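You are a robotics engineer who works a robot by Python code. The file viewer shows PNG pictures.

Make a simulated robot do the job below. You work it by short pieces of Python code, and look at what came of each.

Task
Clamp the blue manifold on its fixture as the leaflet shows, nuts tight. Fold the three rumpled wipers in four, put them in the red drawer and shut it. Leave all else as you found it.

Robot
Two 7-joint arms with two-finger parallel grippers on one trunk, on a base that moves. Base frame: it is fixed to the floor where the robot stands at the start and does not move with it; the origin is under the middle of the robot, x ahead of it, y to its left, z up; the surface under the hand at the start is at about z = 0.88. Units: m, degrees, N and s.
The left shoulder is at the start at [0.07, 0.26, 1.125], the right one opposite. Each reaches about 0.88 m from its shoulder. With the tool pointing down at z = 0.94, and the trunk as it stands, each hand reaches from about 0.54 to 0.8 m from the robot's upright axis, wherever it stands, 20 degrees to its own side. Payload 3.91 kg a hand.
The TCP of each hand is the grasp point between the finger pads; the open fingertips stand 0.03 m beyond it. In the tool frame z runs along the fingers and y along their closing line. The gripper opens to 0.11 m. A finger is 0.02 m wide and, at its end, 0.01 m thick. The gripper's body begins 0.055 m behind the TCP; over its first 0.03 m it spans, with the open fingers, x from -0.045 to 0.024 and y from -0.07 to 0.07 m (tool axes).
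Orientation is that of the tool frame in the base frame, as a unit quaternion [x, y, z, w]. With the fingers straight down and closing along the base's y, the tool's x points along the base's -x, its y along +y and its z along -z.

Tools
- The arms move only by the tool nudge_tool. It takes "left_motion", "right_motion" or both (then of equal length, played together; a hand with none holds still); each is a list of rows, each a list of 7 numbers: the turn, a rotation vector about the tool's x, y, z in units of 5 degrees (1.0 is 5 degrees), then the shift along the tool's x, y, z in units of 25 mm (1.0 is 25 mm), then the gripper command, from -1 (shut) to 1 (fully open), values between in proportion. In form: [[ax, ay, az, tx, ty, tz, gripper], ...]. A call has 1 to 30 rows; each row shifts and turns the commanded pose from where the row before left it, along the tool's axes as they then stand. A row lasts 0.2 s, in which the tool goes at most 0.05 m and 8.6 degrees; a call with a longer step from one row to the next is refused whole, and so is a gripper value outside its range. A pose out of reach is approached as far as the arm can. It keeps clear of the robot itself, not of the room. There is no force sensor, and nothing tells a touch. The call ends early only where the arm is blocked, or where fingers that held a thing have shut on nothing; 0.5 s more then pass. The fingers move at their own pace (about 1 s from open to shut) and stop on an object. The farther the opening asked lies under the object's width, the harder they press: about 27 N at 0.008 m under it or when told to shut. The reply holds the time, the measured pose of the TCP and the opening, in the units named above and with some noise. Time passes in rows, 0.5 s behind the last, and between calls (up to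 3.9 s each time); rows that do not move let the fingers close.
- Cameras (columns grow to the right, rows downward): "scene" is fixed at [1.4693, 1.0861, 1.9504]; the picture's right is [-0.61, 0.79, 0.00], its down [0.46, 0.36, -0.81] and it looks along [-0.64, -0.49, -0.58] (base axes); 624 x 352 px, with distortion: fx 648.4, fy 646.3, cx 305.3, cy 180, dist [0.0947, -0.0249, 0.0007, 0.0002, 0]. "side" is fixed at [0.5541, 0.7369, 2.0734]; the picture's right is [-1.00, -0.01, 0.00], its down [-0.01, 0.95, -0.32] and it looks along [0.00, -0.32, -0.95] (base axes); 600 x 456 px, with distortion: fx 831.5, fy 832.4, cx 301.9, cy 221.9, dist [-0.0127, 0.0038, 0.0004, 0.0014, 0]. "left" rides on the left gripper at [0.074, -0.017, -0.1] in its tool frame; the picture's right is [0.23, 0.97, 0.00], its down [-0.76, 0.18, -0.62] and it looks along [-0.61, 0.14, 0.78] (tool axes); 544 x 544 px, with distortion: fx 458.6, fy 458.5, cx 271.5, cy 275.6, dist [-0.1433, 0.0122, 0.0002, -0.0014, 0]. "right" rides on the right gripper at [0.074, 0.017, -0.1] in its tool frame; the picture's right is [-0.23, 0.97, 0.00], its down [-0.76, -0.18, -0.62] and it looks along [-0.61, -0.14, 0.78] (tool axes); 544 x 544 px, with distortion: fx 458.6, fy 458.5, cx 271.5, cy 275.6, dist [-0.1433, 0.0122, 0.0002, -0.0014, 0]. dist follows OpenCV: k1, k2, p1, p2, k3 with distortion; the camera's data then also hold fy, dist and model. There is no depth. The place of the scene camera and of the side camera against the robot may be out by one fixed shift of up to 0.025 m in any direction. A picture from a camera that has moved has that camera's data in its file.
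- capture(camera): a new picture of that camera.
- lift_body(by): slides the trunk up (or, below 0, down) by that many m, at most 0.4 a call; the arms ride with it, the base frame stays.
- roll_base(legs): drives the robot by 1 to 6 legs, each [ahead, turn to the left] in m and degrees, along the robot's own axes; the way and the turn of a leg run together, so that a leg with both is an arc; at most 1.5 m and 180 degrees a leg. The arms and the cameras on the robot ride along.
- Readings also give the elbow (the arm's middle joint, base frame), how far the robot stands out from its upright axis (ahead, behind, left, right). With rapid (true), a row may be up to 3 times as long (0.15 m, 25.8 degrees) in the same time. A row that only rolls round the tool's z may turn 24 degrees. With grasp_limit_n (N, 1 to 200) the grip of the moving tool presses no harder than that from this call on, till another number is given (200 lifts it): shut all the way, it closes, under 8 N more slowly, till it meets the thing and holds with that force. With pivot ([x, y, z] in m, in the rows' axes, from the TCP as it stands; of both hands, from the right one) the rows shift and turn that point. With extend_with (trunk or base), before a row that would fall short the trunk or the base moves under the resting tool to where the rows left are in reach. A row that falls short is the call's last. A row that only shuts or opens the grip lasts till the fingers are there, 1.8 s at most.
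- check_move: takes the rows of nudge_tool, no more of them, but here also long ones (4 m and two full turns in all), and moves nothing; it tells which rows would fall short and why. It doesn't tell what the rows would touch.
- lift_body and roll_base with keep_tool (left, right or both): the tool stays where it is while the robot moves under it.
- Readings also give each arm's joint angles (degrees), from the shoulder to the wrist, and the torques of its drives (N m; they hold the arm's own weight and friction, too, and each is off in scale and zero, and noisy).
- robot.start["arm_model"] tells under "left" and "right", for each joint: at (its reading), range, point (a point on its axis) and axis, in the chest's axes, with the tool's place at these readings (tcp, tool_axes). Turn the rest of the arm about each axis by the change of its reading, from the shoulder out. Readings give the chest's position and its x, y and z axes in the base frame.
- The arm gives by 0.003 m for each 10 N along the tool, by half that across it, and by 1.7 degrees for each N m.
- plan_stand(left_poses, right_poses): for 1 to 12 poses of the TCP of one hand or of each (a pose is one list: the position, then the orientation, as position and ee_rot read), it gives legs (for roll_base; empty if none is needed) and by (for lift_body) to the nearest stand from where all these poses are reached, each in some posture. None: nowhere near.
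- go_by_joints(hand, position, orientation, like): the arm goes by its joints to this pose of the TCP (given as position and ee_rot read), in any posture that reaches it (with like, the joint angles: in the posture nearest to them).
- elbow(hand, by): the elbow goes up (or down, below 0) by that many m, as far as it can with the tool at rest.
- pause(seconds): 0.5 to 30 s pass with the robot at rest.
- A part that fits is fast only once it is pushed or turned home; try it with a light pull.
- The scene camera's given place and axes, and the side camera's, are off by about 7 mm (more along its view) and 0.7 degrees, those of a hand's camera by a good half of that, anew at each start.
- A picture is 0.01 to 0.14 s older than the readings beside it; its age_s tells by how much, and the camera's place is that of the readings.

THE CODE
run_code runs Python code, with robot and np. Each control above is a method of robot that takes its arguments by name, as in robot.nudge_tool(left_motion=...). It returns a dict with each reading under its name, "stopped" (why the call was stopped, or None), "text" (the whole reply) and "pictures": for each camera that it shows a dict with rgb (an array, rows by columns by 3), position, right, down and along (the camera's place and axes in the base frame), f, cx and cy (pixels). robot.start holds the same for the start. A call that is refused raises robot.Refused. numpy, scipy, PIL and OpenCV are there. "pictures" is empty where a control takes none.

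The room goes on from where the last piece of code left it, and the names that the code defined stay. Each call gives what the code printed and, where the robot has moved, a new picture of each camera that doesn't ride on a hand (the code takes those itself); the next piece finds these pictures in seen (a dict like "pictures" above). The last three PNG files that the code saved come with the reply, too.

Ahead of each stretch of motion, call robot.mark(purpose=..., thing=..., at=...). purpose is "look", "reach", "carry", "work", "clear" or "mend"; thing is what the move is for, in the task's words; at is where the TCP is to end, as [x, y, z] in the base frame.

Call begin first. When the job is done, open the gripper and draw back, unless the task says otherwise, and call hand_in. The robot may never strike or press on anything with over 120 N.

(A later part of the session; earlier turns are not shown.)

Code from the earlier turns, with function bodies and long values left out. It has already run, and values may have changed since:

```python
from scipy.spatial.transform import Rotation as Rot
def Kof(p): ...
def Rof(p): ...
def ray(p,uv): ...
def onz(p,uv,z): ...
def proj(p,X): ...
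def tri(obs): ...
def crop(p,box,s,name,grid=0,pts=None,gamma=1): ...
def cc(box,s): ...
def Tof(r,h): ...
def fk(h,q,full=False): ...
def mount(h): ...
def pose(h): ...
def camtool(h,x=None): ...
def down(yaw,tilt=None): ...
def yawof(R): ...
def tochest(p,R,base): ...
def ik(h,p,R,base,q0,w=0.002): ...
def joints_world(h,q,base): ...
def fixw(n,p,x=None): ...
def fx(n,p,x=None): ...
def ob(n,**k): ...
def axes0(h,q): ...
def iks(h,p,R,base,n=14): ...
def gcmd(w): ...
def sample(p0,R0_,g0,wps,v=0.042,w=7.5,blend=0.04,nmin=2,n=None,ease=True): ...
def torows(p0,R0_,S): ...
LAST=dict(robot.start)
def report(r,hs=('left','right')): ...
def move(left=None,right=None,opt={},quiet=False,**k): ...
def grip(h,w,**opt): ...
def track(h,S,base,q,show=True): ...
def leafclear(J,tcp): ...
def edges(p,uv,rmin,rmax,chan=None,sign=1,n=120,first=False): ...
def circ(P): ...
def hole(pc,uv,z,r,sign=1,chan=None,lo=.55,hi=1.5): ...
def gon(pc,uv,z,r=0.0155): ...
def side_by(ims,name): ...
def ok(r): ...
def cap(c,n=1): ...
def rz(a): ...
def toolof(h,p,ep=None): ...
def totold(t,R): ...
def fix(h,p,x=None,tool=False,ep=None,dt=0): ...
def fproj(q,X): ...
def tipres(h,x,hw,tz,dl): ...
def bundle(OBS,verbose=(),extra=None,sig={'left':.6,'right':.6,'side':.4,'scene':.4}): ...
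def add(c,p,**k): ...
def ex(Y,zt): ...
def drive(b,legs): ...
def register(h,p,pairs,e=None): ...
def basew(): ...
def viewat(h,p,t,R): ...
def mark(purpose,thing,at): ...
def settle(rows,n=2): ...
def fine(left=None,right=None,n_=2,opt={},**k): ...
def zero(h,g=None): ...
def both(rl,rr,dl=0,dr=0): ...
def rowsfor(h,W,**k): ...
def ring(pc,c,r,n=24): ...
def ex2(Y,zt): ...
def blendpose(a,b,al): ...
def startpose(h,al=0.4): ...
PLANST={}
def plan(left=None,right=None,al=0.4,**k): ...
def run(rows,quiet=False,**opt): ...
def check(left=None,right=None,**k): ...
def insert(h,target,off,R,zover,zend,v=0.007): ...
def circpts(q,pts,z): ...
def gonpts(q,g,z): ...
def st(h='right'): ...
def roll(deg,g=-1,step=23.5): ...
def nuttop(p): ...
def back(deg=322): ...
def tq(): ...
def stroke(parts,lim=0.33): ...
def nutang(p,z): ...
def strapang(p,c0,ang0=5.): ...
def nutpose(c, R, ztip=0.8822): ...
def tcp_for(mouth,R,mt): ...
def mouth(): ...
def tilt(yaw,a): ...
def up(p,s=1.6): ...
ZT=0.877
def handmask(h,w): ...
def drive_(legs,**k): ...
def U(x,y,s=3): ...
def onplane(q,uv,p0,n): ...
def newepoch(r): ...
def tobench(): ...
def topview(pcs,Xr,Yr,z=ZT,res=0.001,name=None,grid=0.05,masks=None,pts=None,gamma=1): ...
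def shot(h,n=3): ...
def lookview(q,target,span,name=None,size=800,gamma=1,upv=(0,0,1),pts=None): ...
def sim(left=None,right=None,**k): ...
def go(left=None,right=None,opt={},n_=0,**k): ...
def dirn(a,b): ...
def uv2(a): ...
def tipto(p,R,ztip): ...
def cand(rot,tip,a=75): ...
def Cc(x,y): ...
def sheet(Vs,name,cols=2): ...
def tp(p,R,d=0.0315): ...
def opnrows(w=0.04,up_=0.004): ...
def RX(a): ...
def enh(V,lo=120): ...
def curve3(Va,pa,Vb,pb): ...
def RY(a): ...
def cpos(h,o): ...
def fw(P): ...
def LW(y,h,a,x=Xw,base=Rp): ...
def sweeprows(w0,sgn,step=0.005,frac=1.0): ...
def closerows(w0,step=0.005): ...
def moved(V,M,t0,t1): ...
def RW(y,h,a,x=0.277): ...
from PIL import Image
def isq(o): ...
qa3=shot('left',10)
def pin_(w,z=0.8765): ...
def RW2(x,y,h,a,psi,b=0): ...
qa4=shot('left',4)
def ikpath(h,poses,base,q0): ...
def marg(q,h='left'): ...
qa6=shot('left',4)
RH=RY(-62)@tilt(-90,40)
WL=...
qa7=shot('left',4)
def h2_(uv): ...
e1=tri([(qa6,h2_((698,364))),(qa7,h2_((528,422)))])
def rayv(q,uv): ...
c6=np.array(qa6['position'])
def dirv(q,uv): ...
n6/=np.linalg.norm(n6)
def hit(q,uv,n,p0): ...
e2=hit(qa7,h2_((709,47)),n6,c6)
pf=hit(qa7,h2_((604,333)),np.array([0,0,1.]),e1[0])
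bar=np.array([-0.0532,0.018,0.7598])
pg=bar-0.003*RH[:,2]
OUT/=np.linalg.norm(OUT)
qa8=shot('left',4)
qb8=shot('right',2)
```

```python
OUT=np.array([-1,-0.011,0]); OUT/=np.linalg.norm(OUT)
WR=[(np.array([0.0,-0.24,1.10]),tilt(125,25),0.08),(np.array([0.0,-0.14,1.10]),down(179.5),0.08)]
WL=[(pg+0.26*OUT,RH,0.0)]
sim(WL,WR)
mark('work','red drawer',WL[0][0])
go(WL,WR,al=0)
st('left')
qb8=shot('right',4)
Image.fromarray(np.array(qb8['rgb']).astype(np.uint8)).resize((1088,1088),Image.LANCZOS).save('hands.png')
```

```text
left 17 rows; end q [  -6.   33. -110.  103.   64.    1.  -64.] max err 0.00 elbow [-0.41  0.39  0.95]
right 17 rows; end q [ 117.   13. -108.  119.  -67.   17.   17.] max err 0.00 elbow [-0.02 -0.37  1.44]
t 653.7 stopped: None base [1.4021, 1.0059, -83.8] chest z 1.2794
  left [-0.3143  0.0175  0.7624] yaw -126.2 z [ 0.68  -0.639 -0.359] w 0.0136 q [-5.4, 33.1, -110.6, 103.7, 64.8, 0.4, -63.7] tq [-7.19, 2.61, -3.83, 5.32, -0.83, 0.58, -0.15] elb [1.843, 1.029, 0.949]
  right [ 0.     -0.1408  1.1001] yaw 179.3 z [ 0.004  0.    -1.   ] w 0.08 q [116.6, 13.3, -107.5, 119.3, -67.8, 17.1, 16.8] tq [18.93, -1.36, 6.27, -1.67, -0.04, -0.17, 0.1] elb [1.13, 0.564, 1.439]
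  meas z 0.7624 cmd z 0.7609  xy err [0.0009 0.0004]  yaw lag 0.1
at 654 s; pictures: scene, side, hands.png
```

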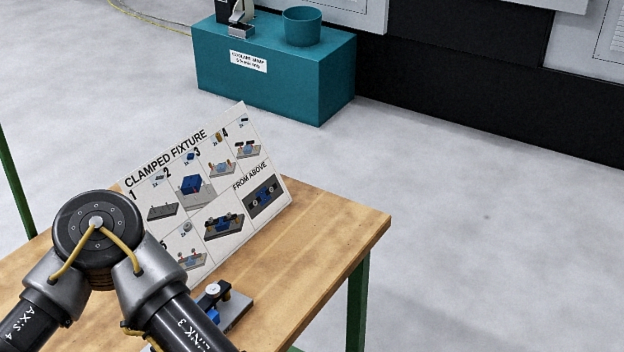

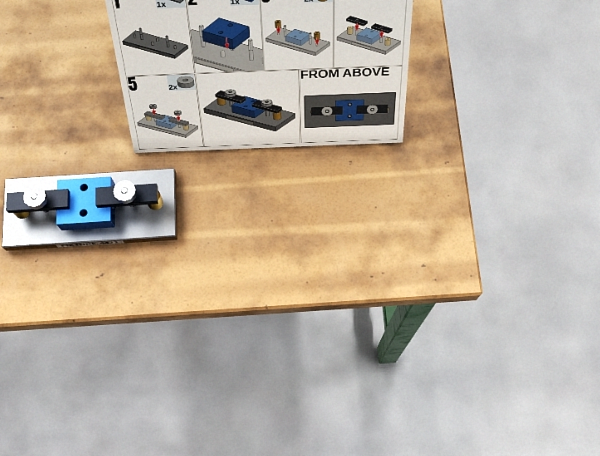

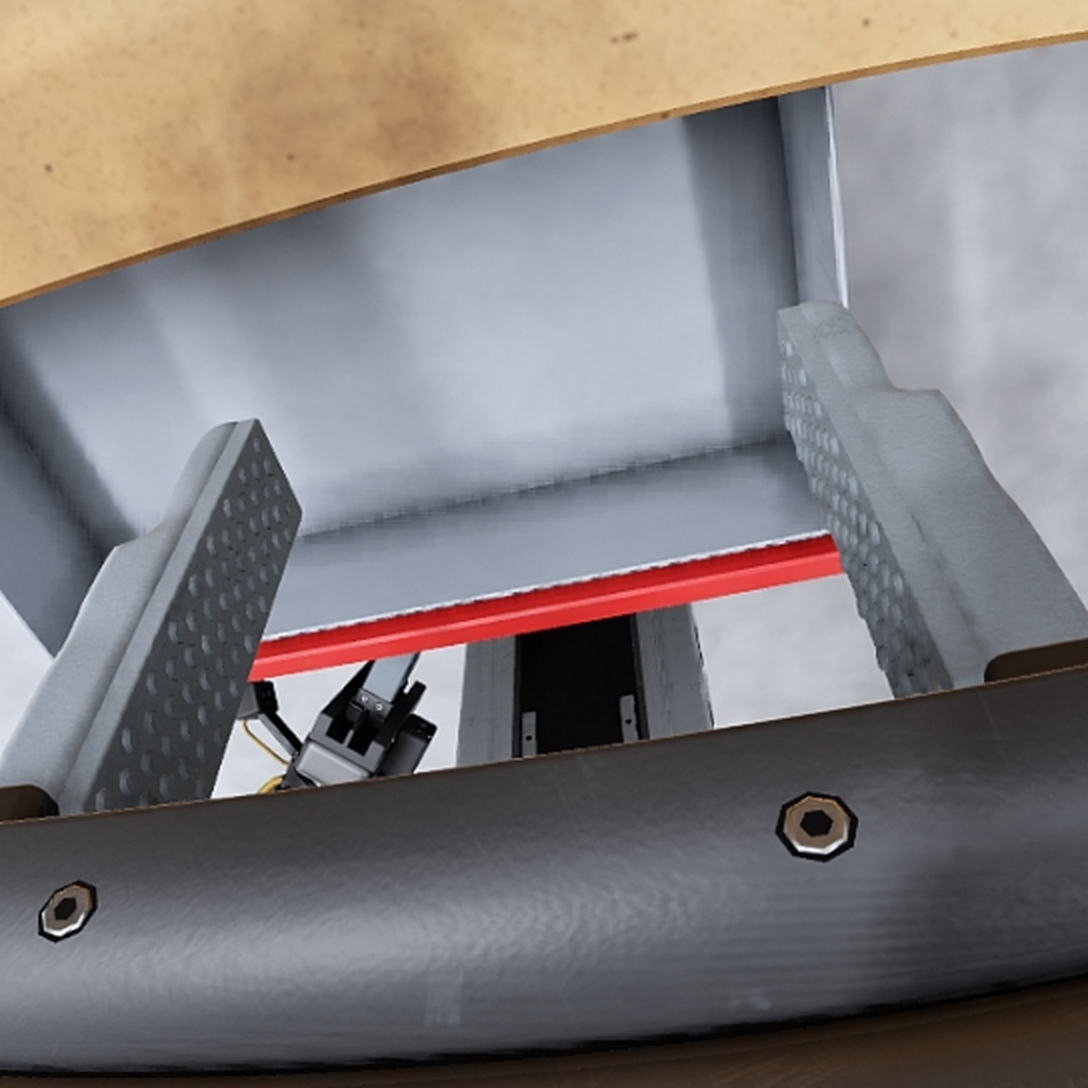

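```python
q=qb8
print('red top outer',onz(q,h2_((560,625)),0.835),'red top inner',onz(q,h2_((560,608)),0.835))
Xin=onz(q,h2_((560,608)),0.835)[0]
for nm,uv in [('inner wall top',(560,585)),('floor junction',(560,481)),('floor junction L',(320,535)),('floor junction R',(760,440))]:
    print(nm,hit(q,h2_(uv),np.array([1.,0,0]),np.array([Xin+0.004,0,0])))
for z in [0.715,0.725,0.735]:
    print(z,'R wall foot',onz(q,h2_((781,110)),z),onz(q,h2_((797,290)),z),'L foot',onz(q,h2_((20,425)),z),onz(q,h2_((110,540)),z))
for z in [0.80,0.81,0.82]:
    print(z,'R top',onz(q,h2_((829,100)),z),onz(q,h2_((843,290)),z),'L top',onz(q,h2_((25,622)),z))
topview([qb8],(-0.35,0.05),(-0.32,0.30),z=0.722,res=0.0006,name='wr.png',grid=0.05,gamma=1)
```

```text
red top outer [-0.2594 -0.0909  0.835 ] red top inner [-0.2474 -0.0936  0.835 ]
inner wall top [-0.2434 -0.0947  0.8213]
floor junction [-0.2434 -0.0961  0.7234]
floor junction L [-0.2434  0.0619  0.7302]
floor junction R [-0.2434 -0.2206  0.7213]
0.715 R wall foot [-0.0554 -0.2527  0.715 ] [-0.1541 -0.2516  0.715 ] L foot [-0.1256  0.2251  0.715 ] [-0.2231  0.2137  0.715 ]
0.725 R wall foot [-0.0527 -0.2507  0.725 ] [-0.1494 -0.2497  0.725 ] L foot [-0.1215  0.217   0.725 ] [-0.217   0.2058  0.725 ]
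0.735 R wall foot [-0.0501 -0.2488  0.735 ] [-0.1447 -0.2478  0.735 ] L foot [-0.1174  0.2089  0.735 ] [-0.2108  0.198   0.735 ]
0.8 R top [-0.0327 -0.2565  0.8   ] [-0.1185 -0.2566  0.8   ] L top [-0.2153  0.2361  0.8   ]
0.81 R top [-0.0301 -0.2541  0.81  ] [-0.1137 -0.2541  0.81  ] L top [-0.208   0.2259  0.81  ]
0.82 R top [-0.0275 -0.2517  0.82  ] [-0.1089 -0.2517  0.82  ] L top [-0.2007  0.2158  0.82  ]
at 654 s; pictures: wr.png
```

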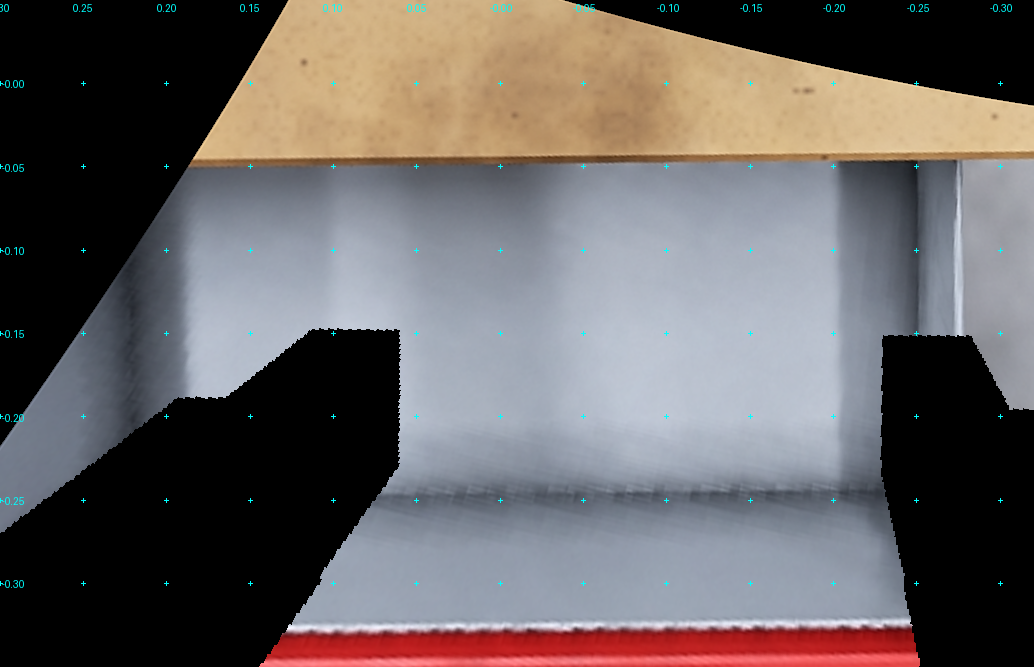

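```python
ZD=0.722
p1=pg+0.26*OUT
RLv=tilt(-48,48)
for via in [[(np.array([-0.31,0.17,0.89]),RY(-35)@tilt(-90,35),0.06),(np.array([-0.17,0.14,0.95]),RY(-20)@tilt(-70,35),0.08)],
            [(np.array([-0.31,0.12,0.89]),RY(-35)@tilt(-90,30),0.06),(np.array([-0.17,0.05,0.94]),RY(-20)@tilt(-70,30),0.08)]]:
    WL=[(p1-0.055*RH[:,2],RH,0.045)]+via+[(np.array([0.0,-0.02,0.98]),RLv,0.10)]
    sim(WL,None)
    rows=plan(WL,None)[0]
    print(len(rows['left']),robot.check_move(left_motion=[list(map(float,r)) for r in rows['left']][:30])['text'][:400])
V0=lookview(qa4,(0.2,0.2,0.89),0.12,size=600,gamma=0.6,upv=(0,0,1))
V1=lookview(qa3,(0.2,0.19,0.89),0.12,size=600,gamma=0.6,upv=(0,0,1))
sheet([V0,V1],'z.png',2)
```

```text
left 16 rows; end q [  93.   22. -128.  132.  -12.  -55.  114.] max err 4.92 elbow [-0.    0.33  1.28]
16 left hand would fall short: row 6, 7, 8, 9, 10, 11, 12, 13, 14, 15 (row 6: joint 4 at its end (1 is at the shoulder); short by 0.018 m and 3.0 degrees; another posture of the arm reaches the last pose; with extend_with the robot looks for a place from which the rows are in reach)
left 16 rows; end q [  99.   16. -139.  132.   -0.  -55.  114.] max err 5.14 elbow [0.01 0.3  1.31]
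16 left hand would fall short: row 6, 7, 8, 9, 10, 11, 12, 13, 14, 15 (row 6: joint 4 at its end (1 is at the shoulder); short by 0.014 m and 3.0 degrees; another posture of the arm reaches the last pose; with extend_with the robot looks for a place from which the rows are in reach)
at 654 s; pictures: scene, side, z.png
```

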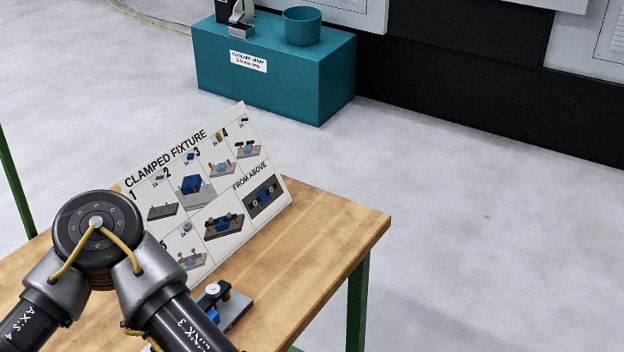

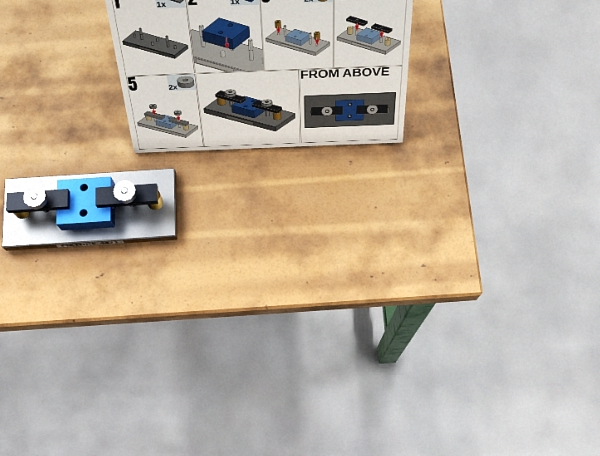

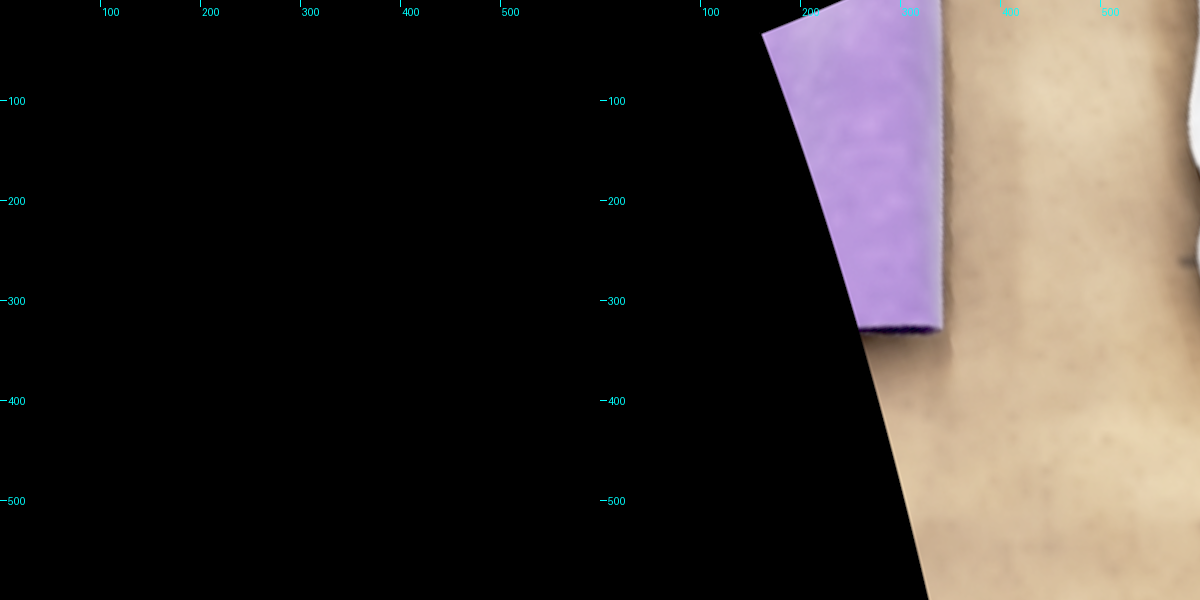

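```python
J=joints_world('left',np.array(LAST['left_joint angles']),basew())
J=np.array(J[0] if isinstance(J,tuple) else J); print(np.round(J,3), pose('left')[0])
q=np.array(LAST['left_joint angles'],float)
for q4 in [144,135,120,60,10]:
    q[3]=q4; J=joints_world('left',q,basew()); J=np.array(J[0] if isinstance(J,tuple) else J); print(q4,np.linalg.norm(J[5]-J[1]))
```

```text
[[-0.36   0.134  1.28 ]
 [-0.361  0.207  1.28 ]
 [-0.37   0.269  1.185]
 [-0.404  0.389  0.949]
 [-0.494  0.192  0.859]
 [-0.441  0.142  0.831]
 [-0.404  0.107  0.811]] [-0.3143  0.0175  0.7624]
144 0.2881129416362455
135 0.32865703976351074
120 0.39433468314419023
60 0.595110305040104
10 0.6502604580437722
at 654 s; pictures: none, as the robot has not moved
```

```python
DOPEN=0.26
def boxes(d=None):
    d=DOPEN if d is None else d
    f=0.0-d
    return {'bench':((-0.008,0.705),(-1.3,0.363),(0.835,0.877)),
            'front':((f-0.002,f+0.017),(-0.27,0.24),(0.70,0.836)),
            'wallR':((f,0.1),(-0.256,-0.25),(0.71,0.822)),'wallL':((f,0.1),(0.218,0.225),(0.71,0.822)),
            'floor':((f,0.1),(-0.256,0.225),(0.70,0.722)),
            'handle':((f-0.061,f),(-0.12,0.09),(0.753,0.767))}
def handpts(h,w):
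    P=[];T=[]
    for s in (-1,1):
        for z in (0.0315,0.0,-0.03):
            for x in (-0.01,0.01):
                for y in (w/2,w/2+(0.009 if z>0.02 else 0.016)): P.append((x,s*y,z));T.append('finger')
    for z in (-0.055,-0.085):
        for x in (-0.045,-0.01,0.024):
            for y in (-0.07,-0.035,0,0.035,0.07): P.append((x,y,z));T.append('body')
    cy=-0.017 if h=='left' else 0.017
    for d in ((0.022,0,0),(0,0.022,0),(0,-0.022,0),(0,0,0.012),(0.02,0,-0.025)): P.append((0.074+d[0],cy+d[1],-0.1+d[2]));T.append('cam')
    for z in (-0.11,-0.15,-0.19,-0.23):
        for a in np.arange(0,6.28,0.785): P.append((0.055*np.cos(a),0.055*np.sin(a),z));T.append('wrist')
    return np.array(P),T
def rows2poses(h,rows):
    t,R=PLANST[h][0].copy(),PLANST[h][1].copy(); out=[]
    for r in rows:
        t=t+R@(np.array(r[3:6])*0.025); R=R@Rot.from_rotvec(np.radians(np.array(r[:3])*5)).as_matrix(); out.append((t.copy(),R.copy(),(r[6]+1)*0.055))
    return out
def clear(left=None,right=None,skip=(),**k):
    rows=plan(left,right,**k)[0]
    for h in rows:
        ps=rows2poses(h,rows[h]); best={}
        sh=np.array(joints_world(h,np.array(LAST[h+'_joint angles']),basew()))[1]
        dw=[np.linalg.norm(t-0.19*R[:,2]-sh) for t,R,w in ps]
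        for i,(t,R,w) in enumerate(ps):
            P,T=handpts(h,w); W=t+P@R.T
            for nm,b in boxes().items():
                if nm in skip: continue
                lo=np.array([c[0] for c in b]);hi=np.array([c[1] for c in b])
                d=np.linalg.norm(np.maximum(0,np.maximum(lo-W,W-hi)),axis=1); j=d.argmin()
                if nm not in best or d[j]<best[nm][0]: best[nm]=(round(float(d[j]),3),T[j],i)
        print(h,len(ps),'rows; wrist %.3f..%.3f'%(min(dw),max(dw)),{k:v for k,v in best.items() if v[0]<0.06},'end',np.round(ps[-1][0],3))
    rr={h+'_motion':[list(map(float,r)) for r in rows[h]][:30] for h in rows}
    print('  ',robot.check_move(**rr)['text'][:330])
print(PLANST)
WL=[(p1-0.055*RH[:,2],RH,0.045),(np.array([-0.335,0.10,0.915]),RY(-75)@tilt(-90,42),0.05),(np.array([-0.17,0.04,0.945]),RY(-62)@tilt(-85,40),0.07),(np.array([0.0,-0.02,0.99]),RLv,0.10)]
clear(WL,None)
```

```text
{'left': (array([-0.3148,  0.0172,  0.7615]), array([[ 0.5657,  0.4694,  0.6779],
       [ 0.7673,  0.0014, -0.6413],
       [-0.302 ,  0.883 , -0.3594]]))}
left 20 rows; wrist 0.274..0.456 {'front': (0.031, 'finger', 0), 'floor': (0.052, 'finger', 0), 'handle': (0.0, 'finger', 0)} end [ 0.   -0.02  0.99]
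   left hand would fall short: row 11, 12, 13, 14, 15 (row 11: joint 4 at its end (1 is at the shoulder); short by 0.01 m and 4.0 degrees; another posture of the arm reaches the last pose; with extend_with the robot looks for a place from which the rows are in reach)
at 654 s; pictures: scene, side
```

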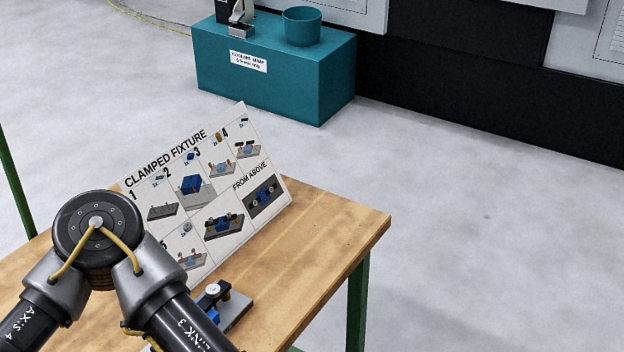

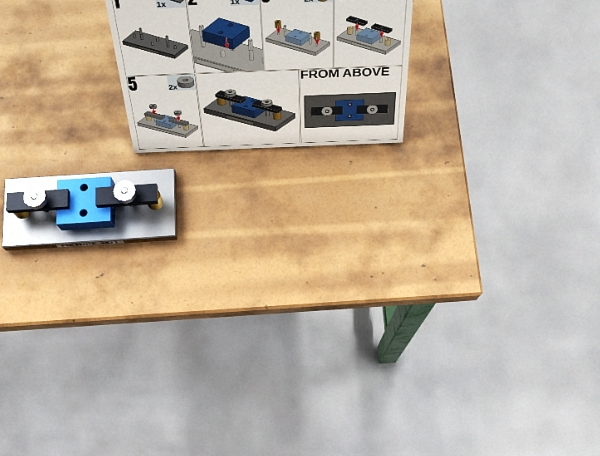

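```python
RLv=tilt(-33,48)
WL=[(p1-0.055*RH[:,2],RH,0.045),(np.array([-0.335,0.09,0.91]),RY(-75)@tilt(-90,42),0.05),(np.array([-0.14,-0.02,0.92]),RY(-68)@tilt(-85,35),0.07),(np.array([0.0,-0.13,0.975]),RLv,0.10)]
Rb=RY(-8)@down(179.5)
WR=[(np.array([0.25,-0.275,1.02]),Rb,0.05)]
clear(WL,WR)
sim(WL,WR)
```

```text
left 22 rows; wrist 0.326..0.456 {'bench': (0.059, 'finger', 18), 'front': (0.023, 'body', 7), 'floor': (0.052, 'finger', 0), 'handle': (0.0, 'finger', 0)} end [ 0.    -0.13   0.975]
right 22 rows; wrist 0.400..0.586 {} end [ 0.25  -0.275  1.02 ]
   left hand would fall short: row 18, 19, 20, 21, 22 (row 18: the arm would meet the robot's body; short by 0.015 m and 6.0 degrees; another posture of the arm reaches the last pose; with extend_with the robot looks for a place from which the rows are in reach)
left 22 rows; end q [  5. -23. -52. 117.  84. -68. -77.] max err 1.51 elbow [-0.31  0.04  0.94]
right 22 rows; end q [ 105.   14. -128.   66.  -58.   20.  -34.] max err 0.00 elbow [ 0.01 -0.38  1.36]
at 654 s; pictures: scene, side
```

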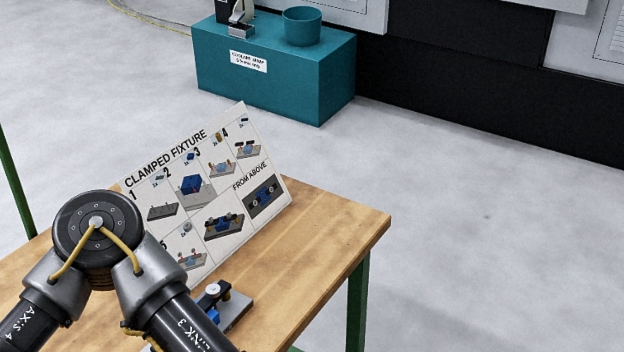

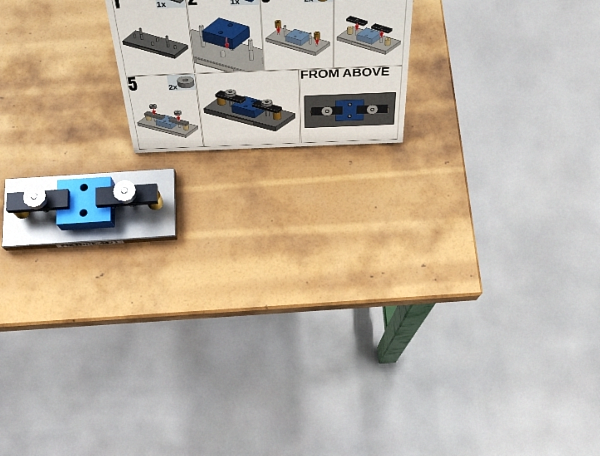

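```python
RLv=tilt(-25,45)
WL=[(p1-0.055*RH[:,2],RH,0.045),(np.array([-0.335,0.22,0.85]),RY(-50)@tilt(-90,40),0.05),(np.array([-0.17,0.30,0.90]),RY(-25)@tilt(-80,35),0.07),(np.array([0.0,0.24,0.975]),RLv,0.10)]
clear(WL,WR)
sim(WL,WR)
```

```text
left 20 rows; wrist 0.304..0.456 {'bench': (0.049, 'finger', 14), 'front': (0.005, 'finger', 8), 'wallL': (0.02, 'finger', 7), 'floor': (0.052, 'finger', 0), 'handle': (0.0, 'finger', 0)} end [0.    0.24  0.975]
right 20 rows; wrist 0.401..0.586 {} end [ 0.25  -0.275  1.02 ]
   every row is in reach
left 20 rows; end q [ 57.  73. -84. 139. -28. -44.  97.] max err 0.00 elbow [-0.24  0.56  1.2 ]
right 20 rows; end q [ 105.   14. -128.   66.  -58.   20.  -34.] max err 0.00 elbow [ 0.01 -0.38  1.36]
at 654 s; pictures: scene, side
```

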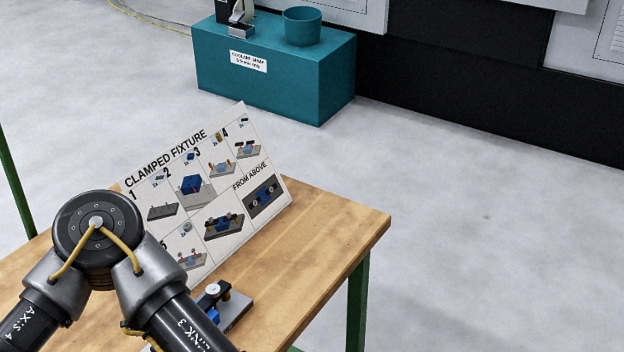

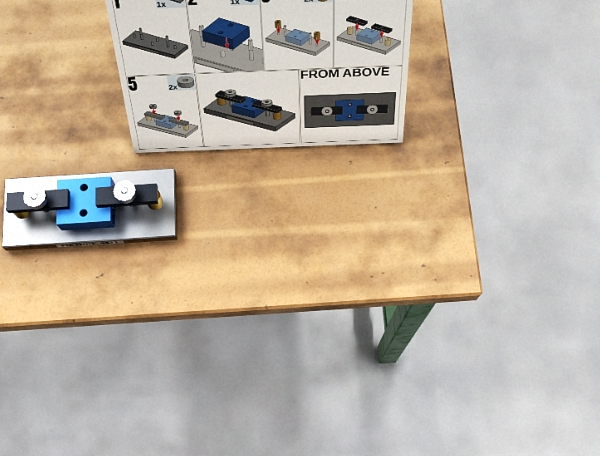

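```python
mark('clear','red drawer',[0.0,0.24,0.975])
run({'left':[[0,0,0,0,0,0,gcmd(0.04)]]})
WL=[(p1-0.055*RH[:,2],RH,0.045),(np.array([-0.345,0.29,0.865]),RY(-50)@tilt(-90,40),0.05),(np.array([-0.17,0.33,0.91]),RY(-25)@tilt(-80,35),0.07),(np.array([0.0,0.24,0.975]),RLv,0.10)]
clear(WL,WR)
go(WL,WR)
qa9=shot('left',8); qb9=shot('right',8)
V0=lookview(qa9,(0.22,0.24,0.89),0.24,size=800,gamma=0.7,upv=(0,0,1),name='z.png')
Image.fromarray(np.hstack([np.array(qa9['rgb']).astype(np.uint8),np.array(qb9['rgb']).astype(np.uint8)])).save('hands.png')
topview([qb9],(0.10,0.38),(-0.38,-0.08),z=0.886,res=0.0004,name='wr.png',grid=0.02,gamma=0.8)
```

```text
t 654.6 stopped: None base [1.4021, 1.0059, -83.7] chest z 1.2794
  left [-0.3162  0.0177  0.7623] yaw -126.7 z [ 0.674 -0.645 -0.359] w 0.0406 q [-5.3, 33.3, -110.8, 103.8, 64.5, 0.5, -63.7] tq [-4.33, 3.22, -2.15, 5.79, 0.1, 0.96, -0.1] elb [1.844, 1.029, 0.95]
left 21 rows; wrist 0.305..0.456 {'bench': (0.053, 'finger', 16), 'front': (0.027, 'finger', 0), 'wallL': (0.052, 'finger', 5), 'floor': (0.054, 'finger', 0), 'handle': (0.006, 'finger', 0)} end [0.    0.24  0.975]
right 21 rows; wrist 0.400..0.586 {} end [ 0.25  -0.275  1.02 ]
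   every row is in reach
t 659.2 stopped: None base [1.4021, 1.0059, -83.7] chest z 1.2805
  left [-0.0007  0.2407  0.9755] yaw -25.0 z [ 0.645 -0.299 -0.704] w 0.0986 q [51.3, 72.6, -77.5, 138.5, -29.8, -43.8, 95.8] tq [8.73, 6.87, 5.15, 2.08, 1.25, -0.06, -0.09] elb [2.03, 0.892, 1.197]
  right [ 0.2503 -0.2758  1.0197] yaw 179.6 z [ 0.139 -0.001 -0.99 ] w 0.0522 q [104.3, 14.8, -127.5, 65.5, -59.1, 19.8, -34.8] tq [25.25, -2.08, 5.27, -2.73, 0.3, -0.27, 0.18] elb [1.118, 0.537, 1.354]
at 659 s; pictures: scene, side, z.png, hands.png, wr.png
```

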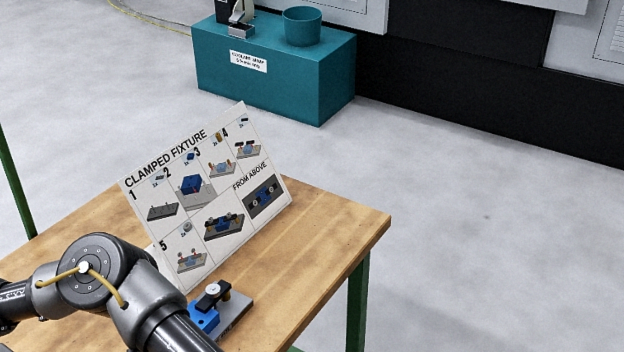

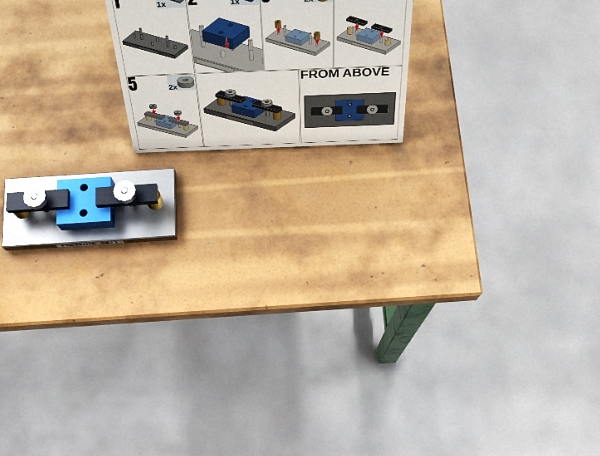

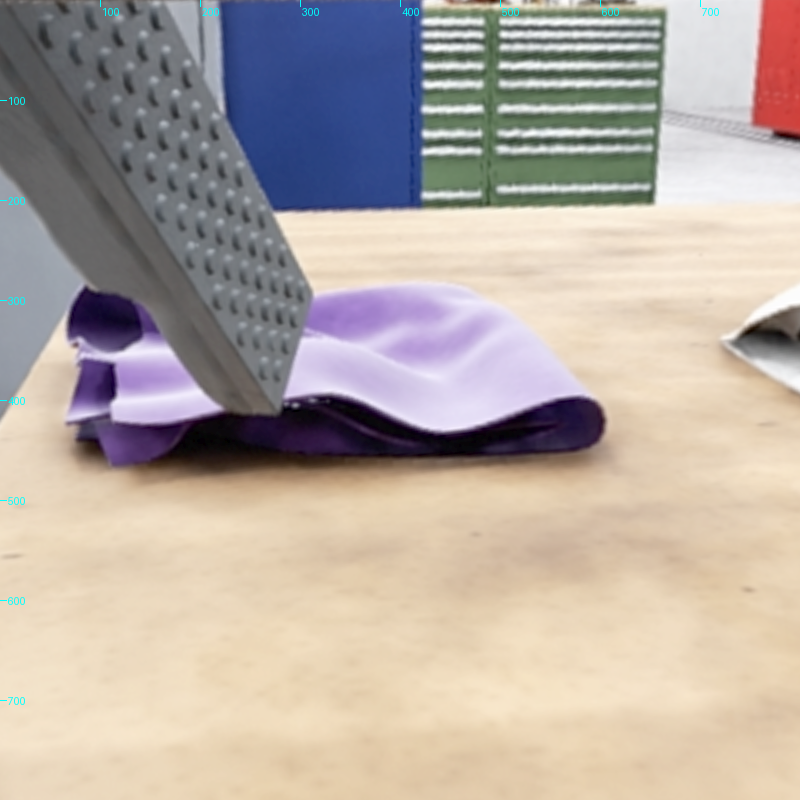

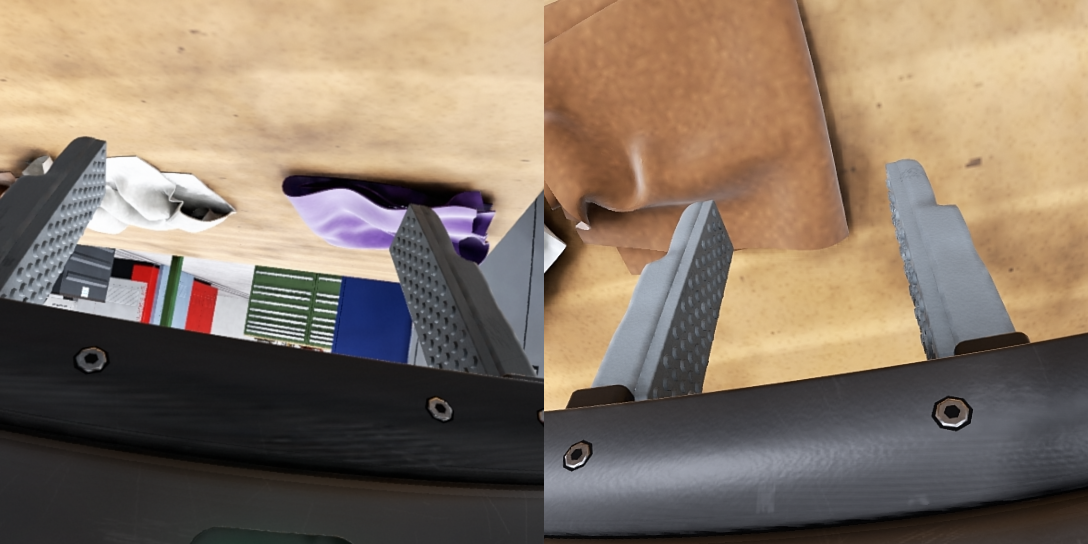

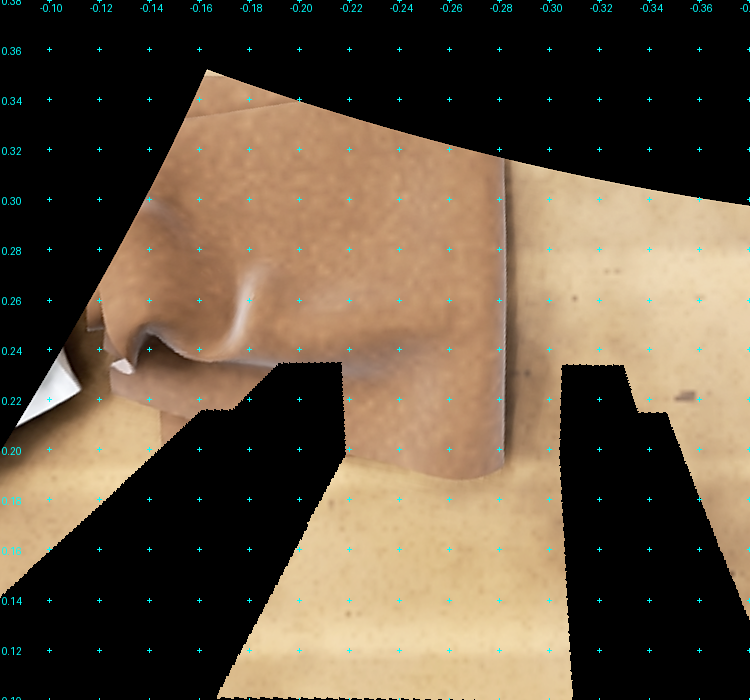

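```python
def CP(x,y,h,a,b=0,w=0.0,psi=0):
    R=RY(b)@RX(a)@down(179.5+psi); return (tp(np.array([x,y,ZT+h]),R),R,w)
yc=-0.283-0.007+0.019
WR=[CP(0.268,yc,0.04,6,-6,0.038),CP(0.268,yc,0.0025,6,-6,0.038)]
WL=[(np.array([0.04,0.17,1.0]),tilt(-66,48),0.10)]
clear(WL,WR,skip=('bench',))
mark('reach','brown wiper',WR[-1][0])
go(WL,WR,v=0.025,blend=0.01)
st('right')
qa9=shot('left',8); qb9=shot('right',8)
V0=lookview(qa9,(0.24,-0.24,0.90),0.22,size=700,gamma=0.8,upv=(0,0,1))
V1=lookview(qb9,(0.26,-0.265,0.885),0.12,size=700,gamma=0.9,upv=(0,0,1))
sheet([V0,V1],'z.png',2)
```

```text
left 8 rows; wrist 0.312..0.388 {} end [0.04 0.17 1.  ]
right 8 rows; wrist 0.589..0.629 {} end [ 0.265 -0.274  0.911]
   every row is in reach
t 661.3 stopped: None base [1.4021, 1.0059, -83.8] chest z 1.2798
  left [0.0388 0.1705 1.0007] yaw -65.8 z [ 0.302 -0.683 -0.665] w 0.0986 q [60.8, 63.4, -73.4, 122.0, -41.1, -3.0, 71.6] tq [12.89, 4.53, 6.59, 1.18, 1.32, 0.25, -0.07] elb [2.009, 0.829, 1.192]
  right [ 0.2655 -0.2744  0.9133] yaw 179.8 z [ 0.107  0.097 -0.989] w 0.0383 q [89.8, 12.2, -125.4, 48.1, -53.0, 22.5, -44.4] tq [22.97, -3.66, 3.89, -1.33, 0.42, 0.21, 0.17] elb [1.137, 0.529, 1.26]
  meas z 0.9133 cmd z 0.9107  xy err [ 0.0008 -0.0001]  yaw lag 0.3
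at 661 s; pictures: scene, side, z.png
```

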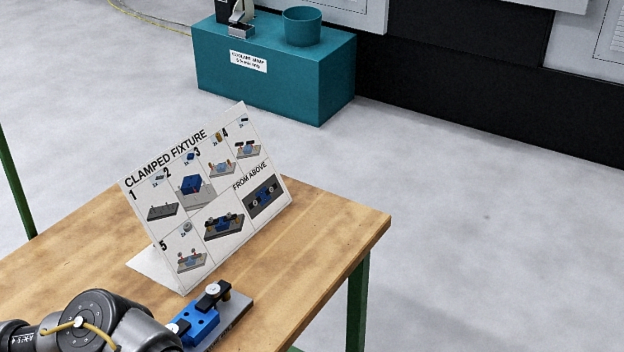

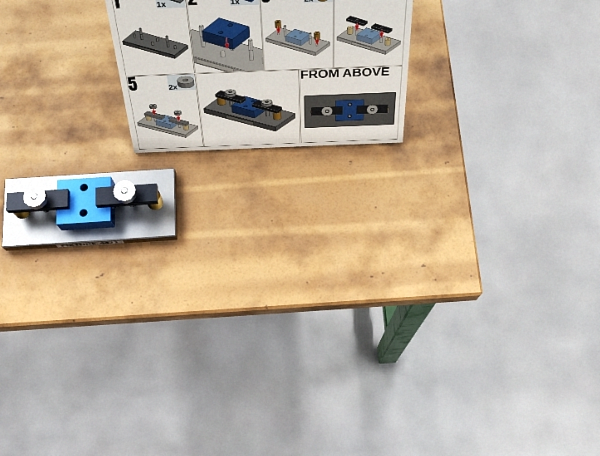

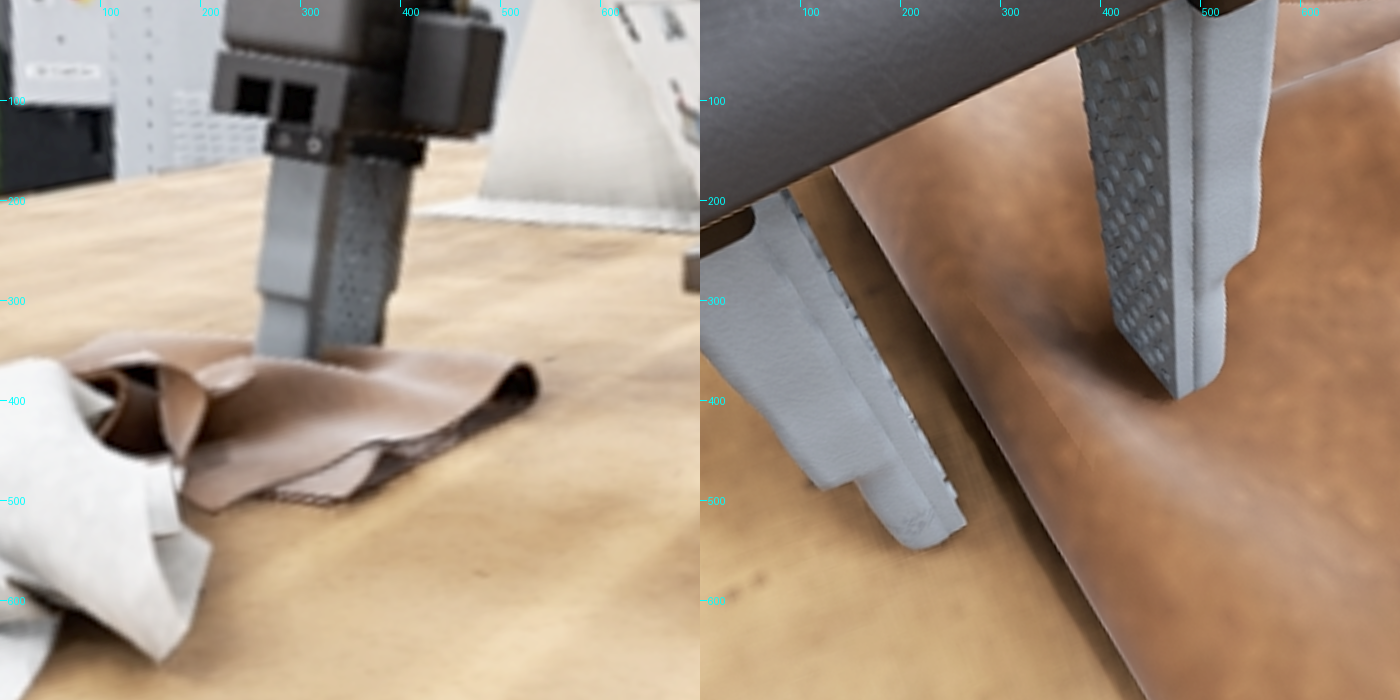

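```python
rows=[list(r) for r in closerows(0.038,0.005)]
run({'right':rows})
st('right')
qa9=shot('left',8); qb9=shot('right',8)
V0=lookview(qa9,(0.24,-0.24,0.90),0.22,size=700,gamma=0.8,upv=(0,0,1))
V1=lookview(qb9,(0.26,-0.265,0.885),0.12,size=700,gamma=0.9,upv=(0,0,1))
sheet([V0,V1],'z.png',2)
```

```text
t 664.3 stopped: None base [1.4021, 1.0059, -83.8] chest z 1.2797
  right [ 0.2651 -0.2748  0.9145] yaw 179.6 z [ 0.109  0.106 -0.988] w 0.0078 q [89.8, 12.7, -125.0, 48.6, -52.9, 22.4, -44.3] tq [20.89, -3.65, 3.96, -0.96, 0.43, 0.21, 0.05] elb [1.134, 0.53, 1.261]
  meas z 0.9145 cmd z 0.9107  xy err [ 0.0004 -0.0005]  yaw lag 0.1
at 664 s; pictures: scene, side, z.png
```

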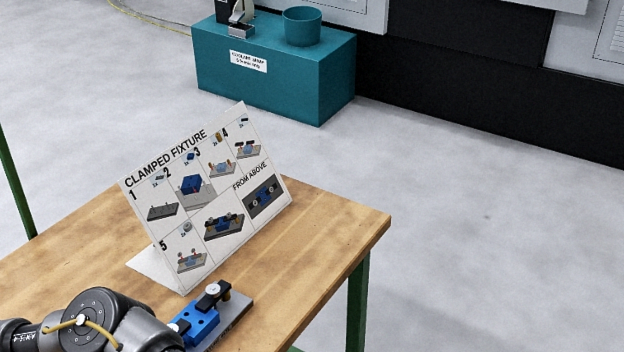

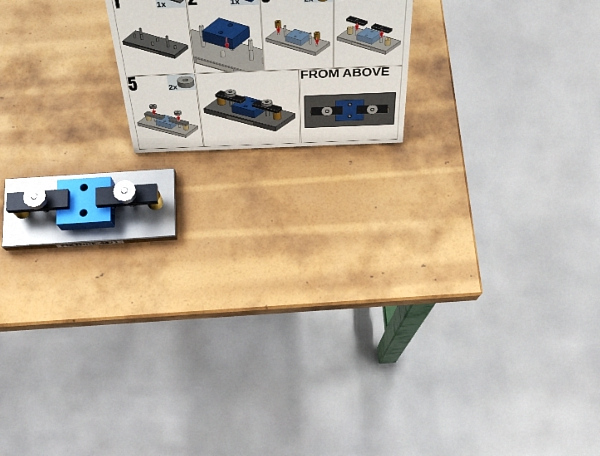

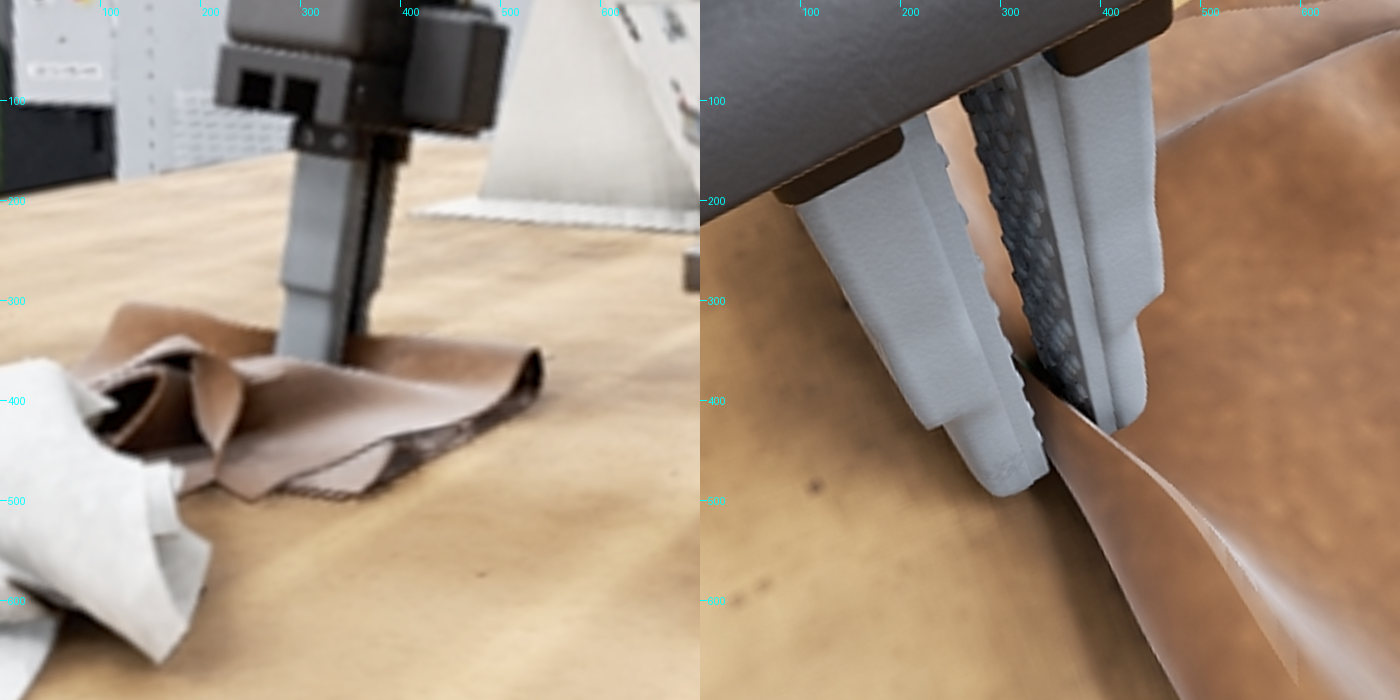

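```python
WR=[CP(0.266,-0.268,0.04,5,-6),CP(0.25,-0.225,0.165,0,-6)]
mark('carry','brown wiper',[-0.125,-0.09,0.765])
go(None,WR,v=0.025,al=0)
qa9=shot('left',3); qb9=shot('right',3)
V0=lookview(qa9,(0.25,-0.22,0.97),0.26,size=700,gamma=0.8,upv=(0,0,1))
V1=lookview(qb9,(0.25,-0.225,1.0),0.16,size=700,gamma=0.9,upv=(0,0,1))
sheet([V0,V1],'z.png',2)
```

```text
t 666.6 stopped: None base [1.4021, 1.0059, -83.8] chest z 1.2797
  right [ 0.2468 -0.2251  1.073 ] yaw 179.7 z [ 0.109  0.003 -0.994] w 0.0043 q [106.6, 9.3, -120.3, 60.2, -69.6, 23.0, -36.8] tq [25.62, -1.22, 5.09, -3.05, 0.24, -0.07, 0.04] elb [1.156, 0.54, 1.373]
at 670 s; pictures: scene, side, z.png
```

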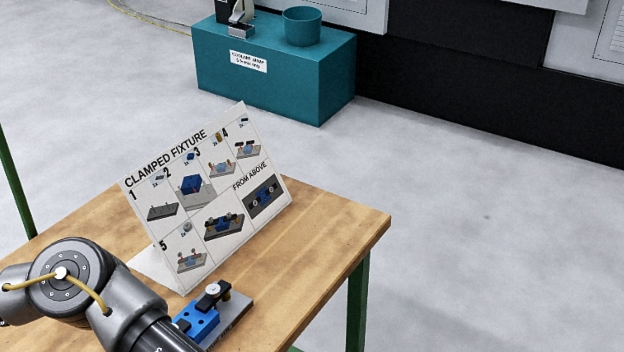

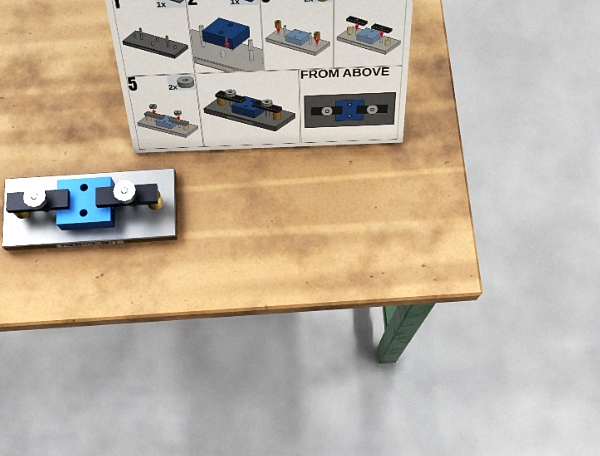

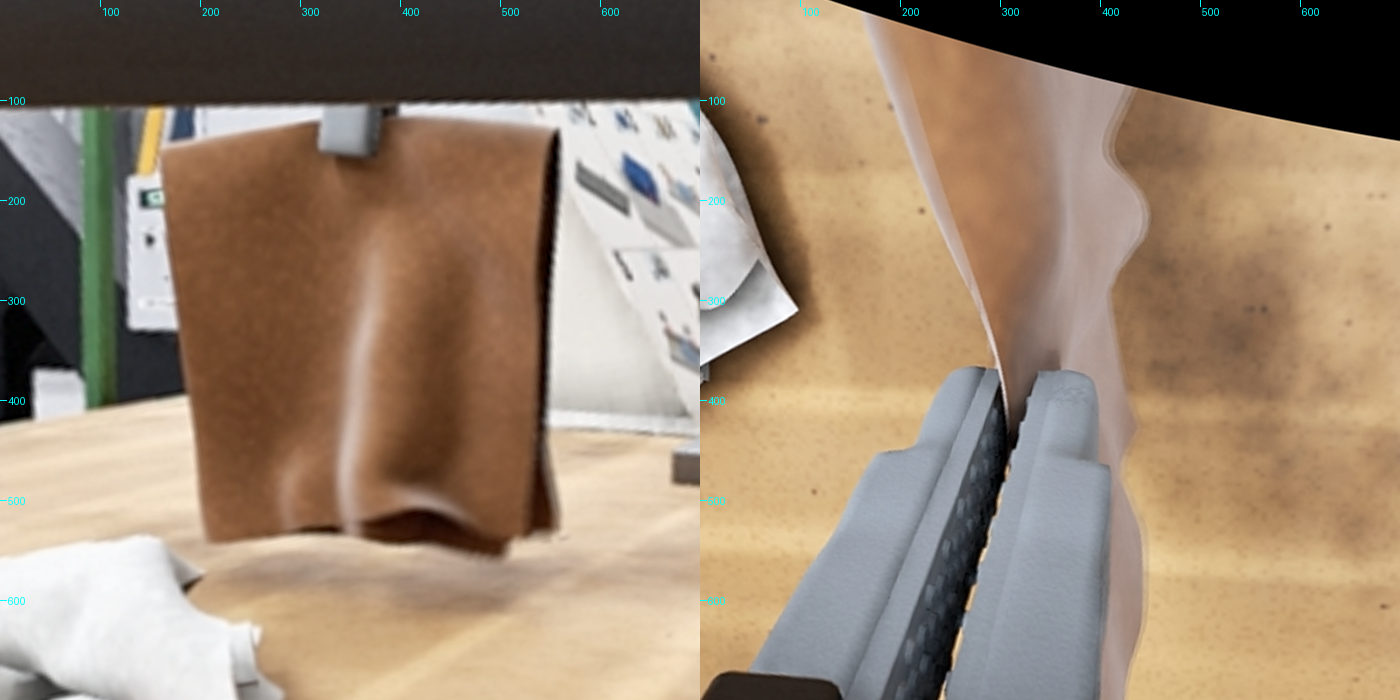

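```python
def DP(x,y,h,a=0,b=-6,w=0.0,psi=0): return CP(x,y,ZD-ZT+h,a,b,w,psi)
WR=[CP(-0.03,-0.16,0.172,0,-3),CP(-0.115,-0.11,0.165,0,0),DP(-0.125,-0.005,0.19,2,-3)]
WL=[(np.array([-0.06,0.20,0.98]),tilt(-101,28),0.10)]
WR2=[DP(-0.125,-0.03,0.160,2,-3),DP(-0.125,-0.085,0.128,0,-4),DP(-0.125,-0.19,0.032,-8,-6),DP(-0.125,-0.205,0.017,-10,-6)]
clear(WL,WR,v=0.035)
clear(None,WR+WR2)
sim(WL,WR+WR2)
```

```text
left 18 rows; wrist 0.354..0.386 {} end [-0.06  0.2   0.98]
right 18 rows; wrist 0.324..0.576 {} end [-0.127 -0.006  0.943]
   every row is in reach
right 21 rows; wrist 0.324..0.573 {'bench': (0.036, 'cam', 20), 'wallR': (0.009, 'body', 20), 'floor': (0.014, 'finger', 20)} end [-0.128 -0.2    0.77 ]
   every row is in reach
left 21 rows; end q [ 72.  61. -80. 129. -68.   5.  55.] max err 0.00 elbow [-0.16  0.52  1.22]
right 21 rows; end q [  75.   -1. -138.  116.  -65.  -34.   31.] max err 0.00 elbow [ 0.   -0.28  1.16]
at 670 s; pictures: scene, side
```

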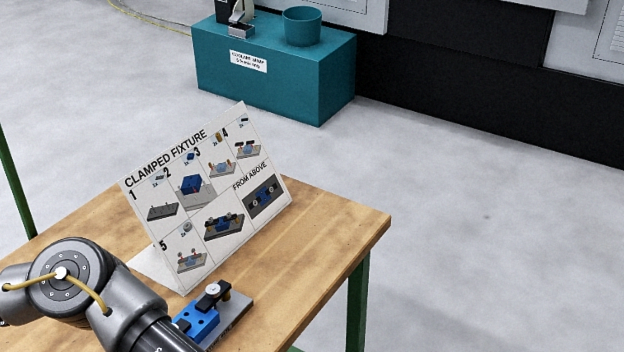

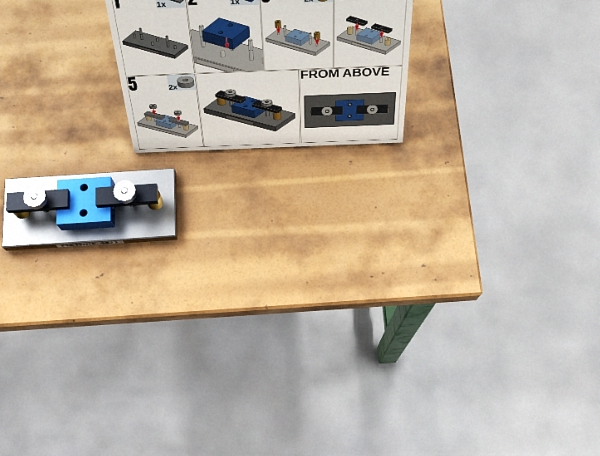

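```python
WR=[CP(-0.03,-0.16,0.172,0,-3),CP(-0.122,-0.11,0.168,0,0),DP(-0.125,-0.005,0.19,2,-3)]
go(WL,WR,v=0.035,blend=0.025)
qa9=shot('left',3); qb9=shot('right',3)
V0=lookview(qa9,(-0.125,-0.03,0.80),0.36,size=800,gamma=0.8,upv=(0,0,1),name='z.png')
Image.fromarray(np.hstack([np.array(qa9['rgb']).astype(np.uint8),np.array(qb9['rgb']).astype(np.uint8)])).save('hands.png')
```

```text
t 673.9 stopped: None base [1.4021, 1.0059, -83.8] chest z 1.2789
  left [-0.0604  0.1998  0.9795] yaw -100.9 z [-0.091 -0.461 -0.883] w 0.0986 q [72.7, 60.6, -80.7, 128.8, -67.6, 6.0, 55.0] tq [12.2, 2.07, 5.38, 0.18, 0.63, 0.29, -0.19] elb [2.003, 0.799, 1.221]
  right [-0.1266 -0.0065  0.9438] yaw 179.4 z [ 0.056  0.034 -0.998] w 0.0043 q [95.6, -15.8, -111.3, 118.2, -67.9, -9.4, 43.1] tq [15.87, -0.79, 6.09, 0.69, 0.1, -0.26, 0.06] elb [1.32, 0.57, 1.302]
at 675 s; pictures: scene, side, z.png, hands.png
```

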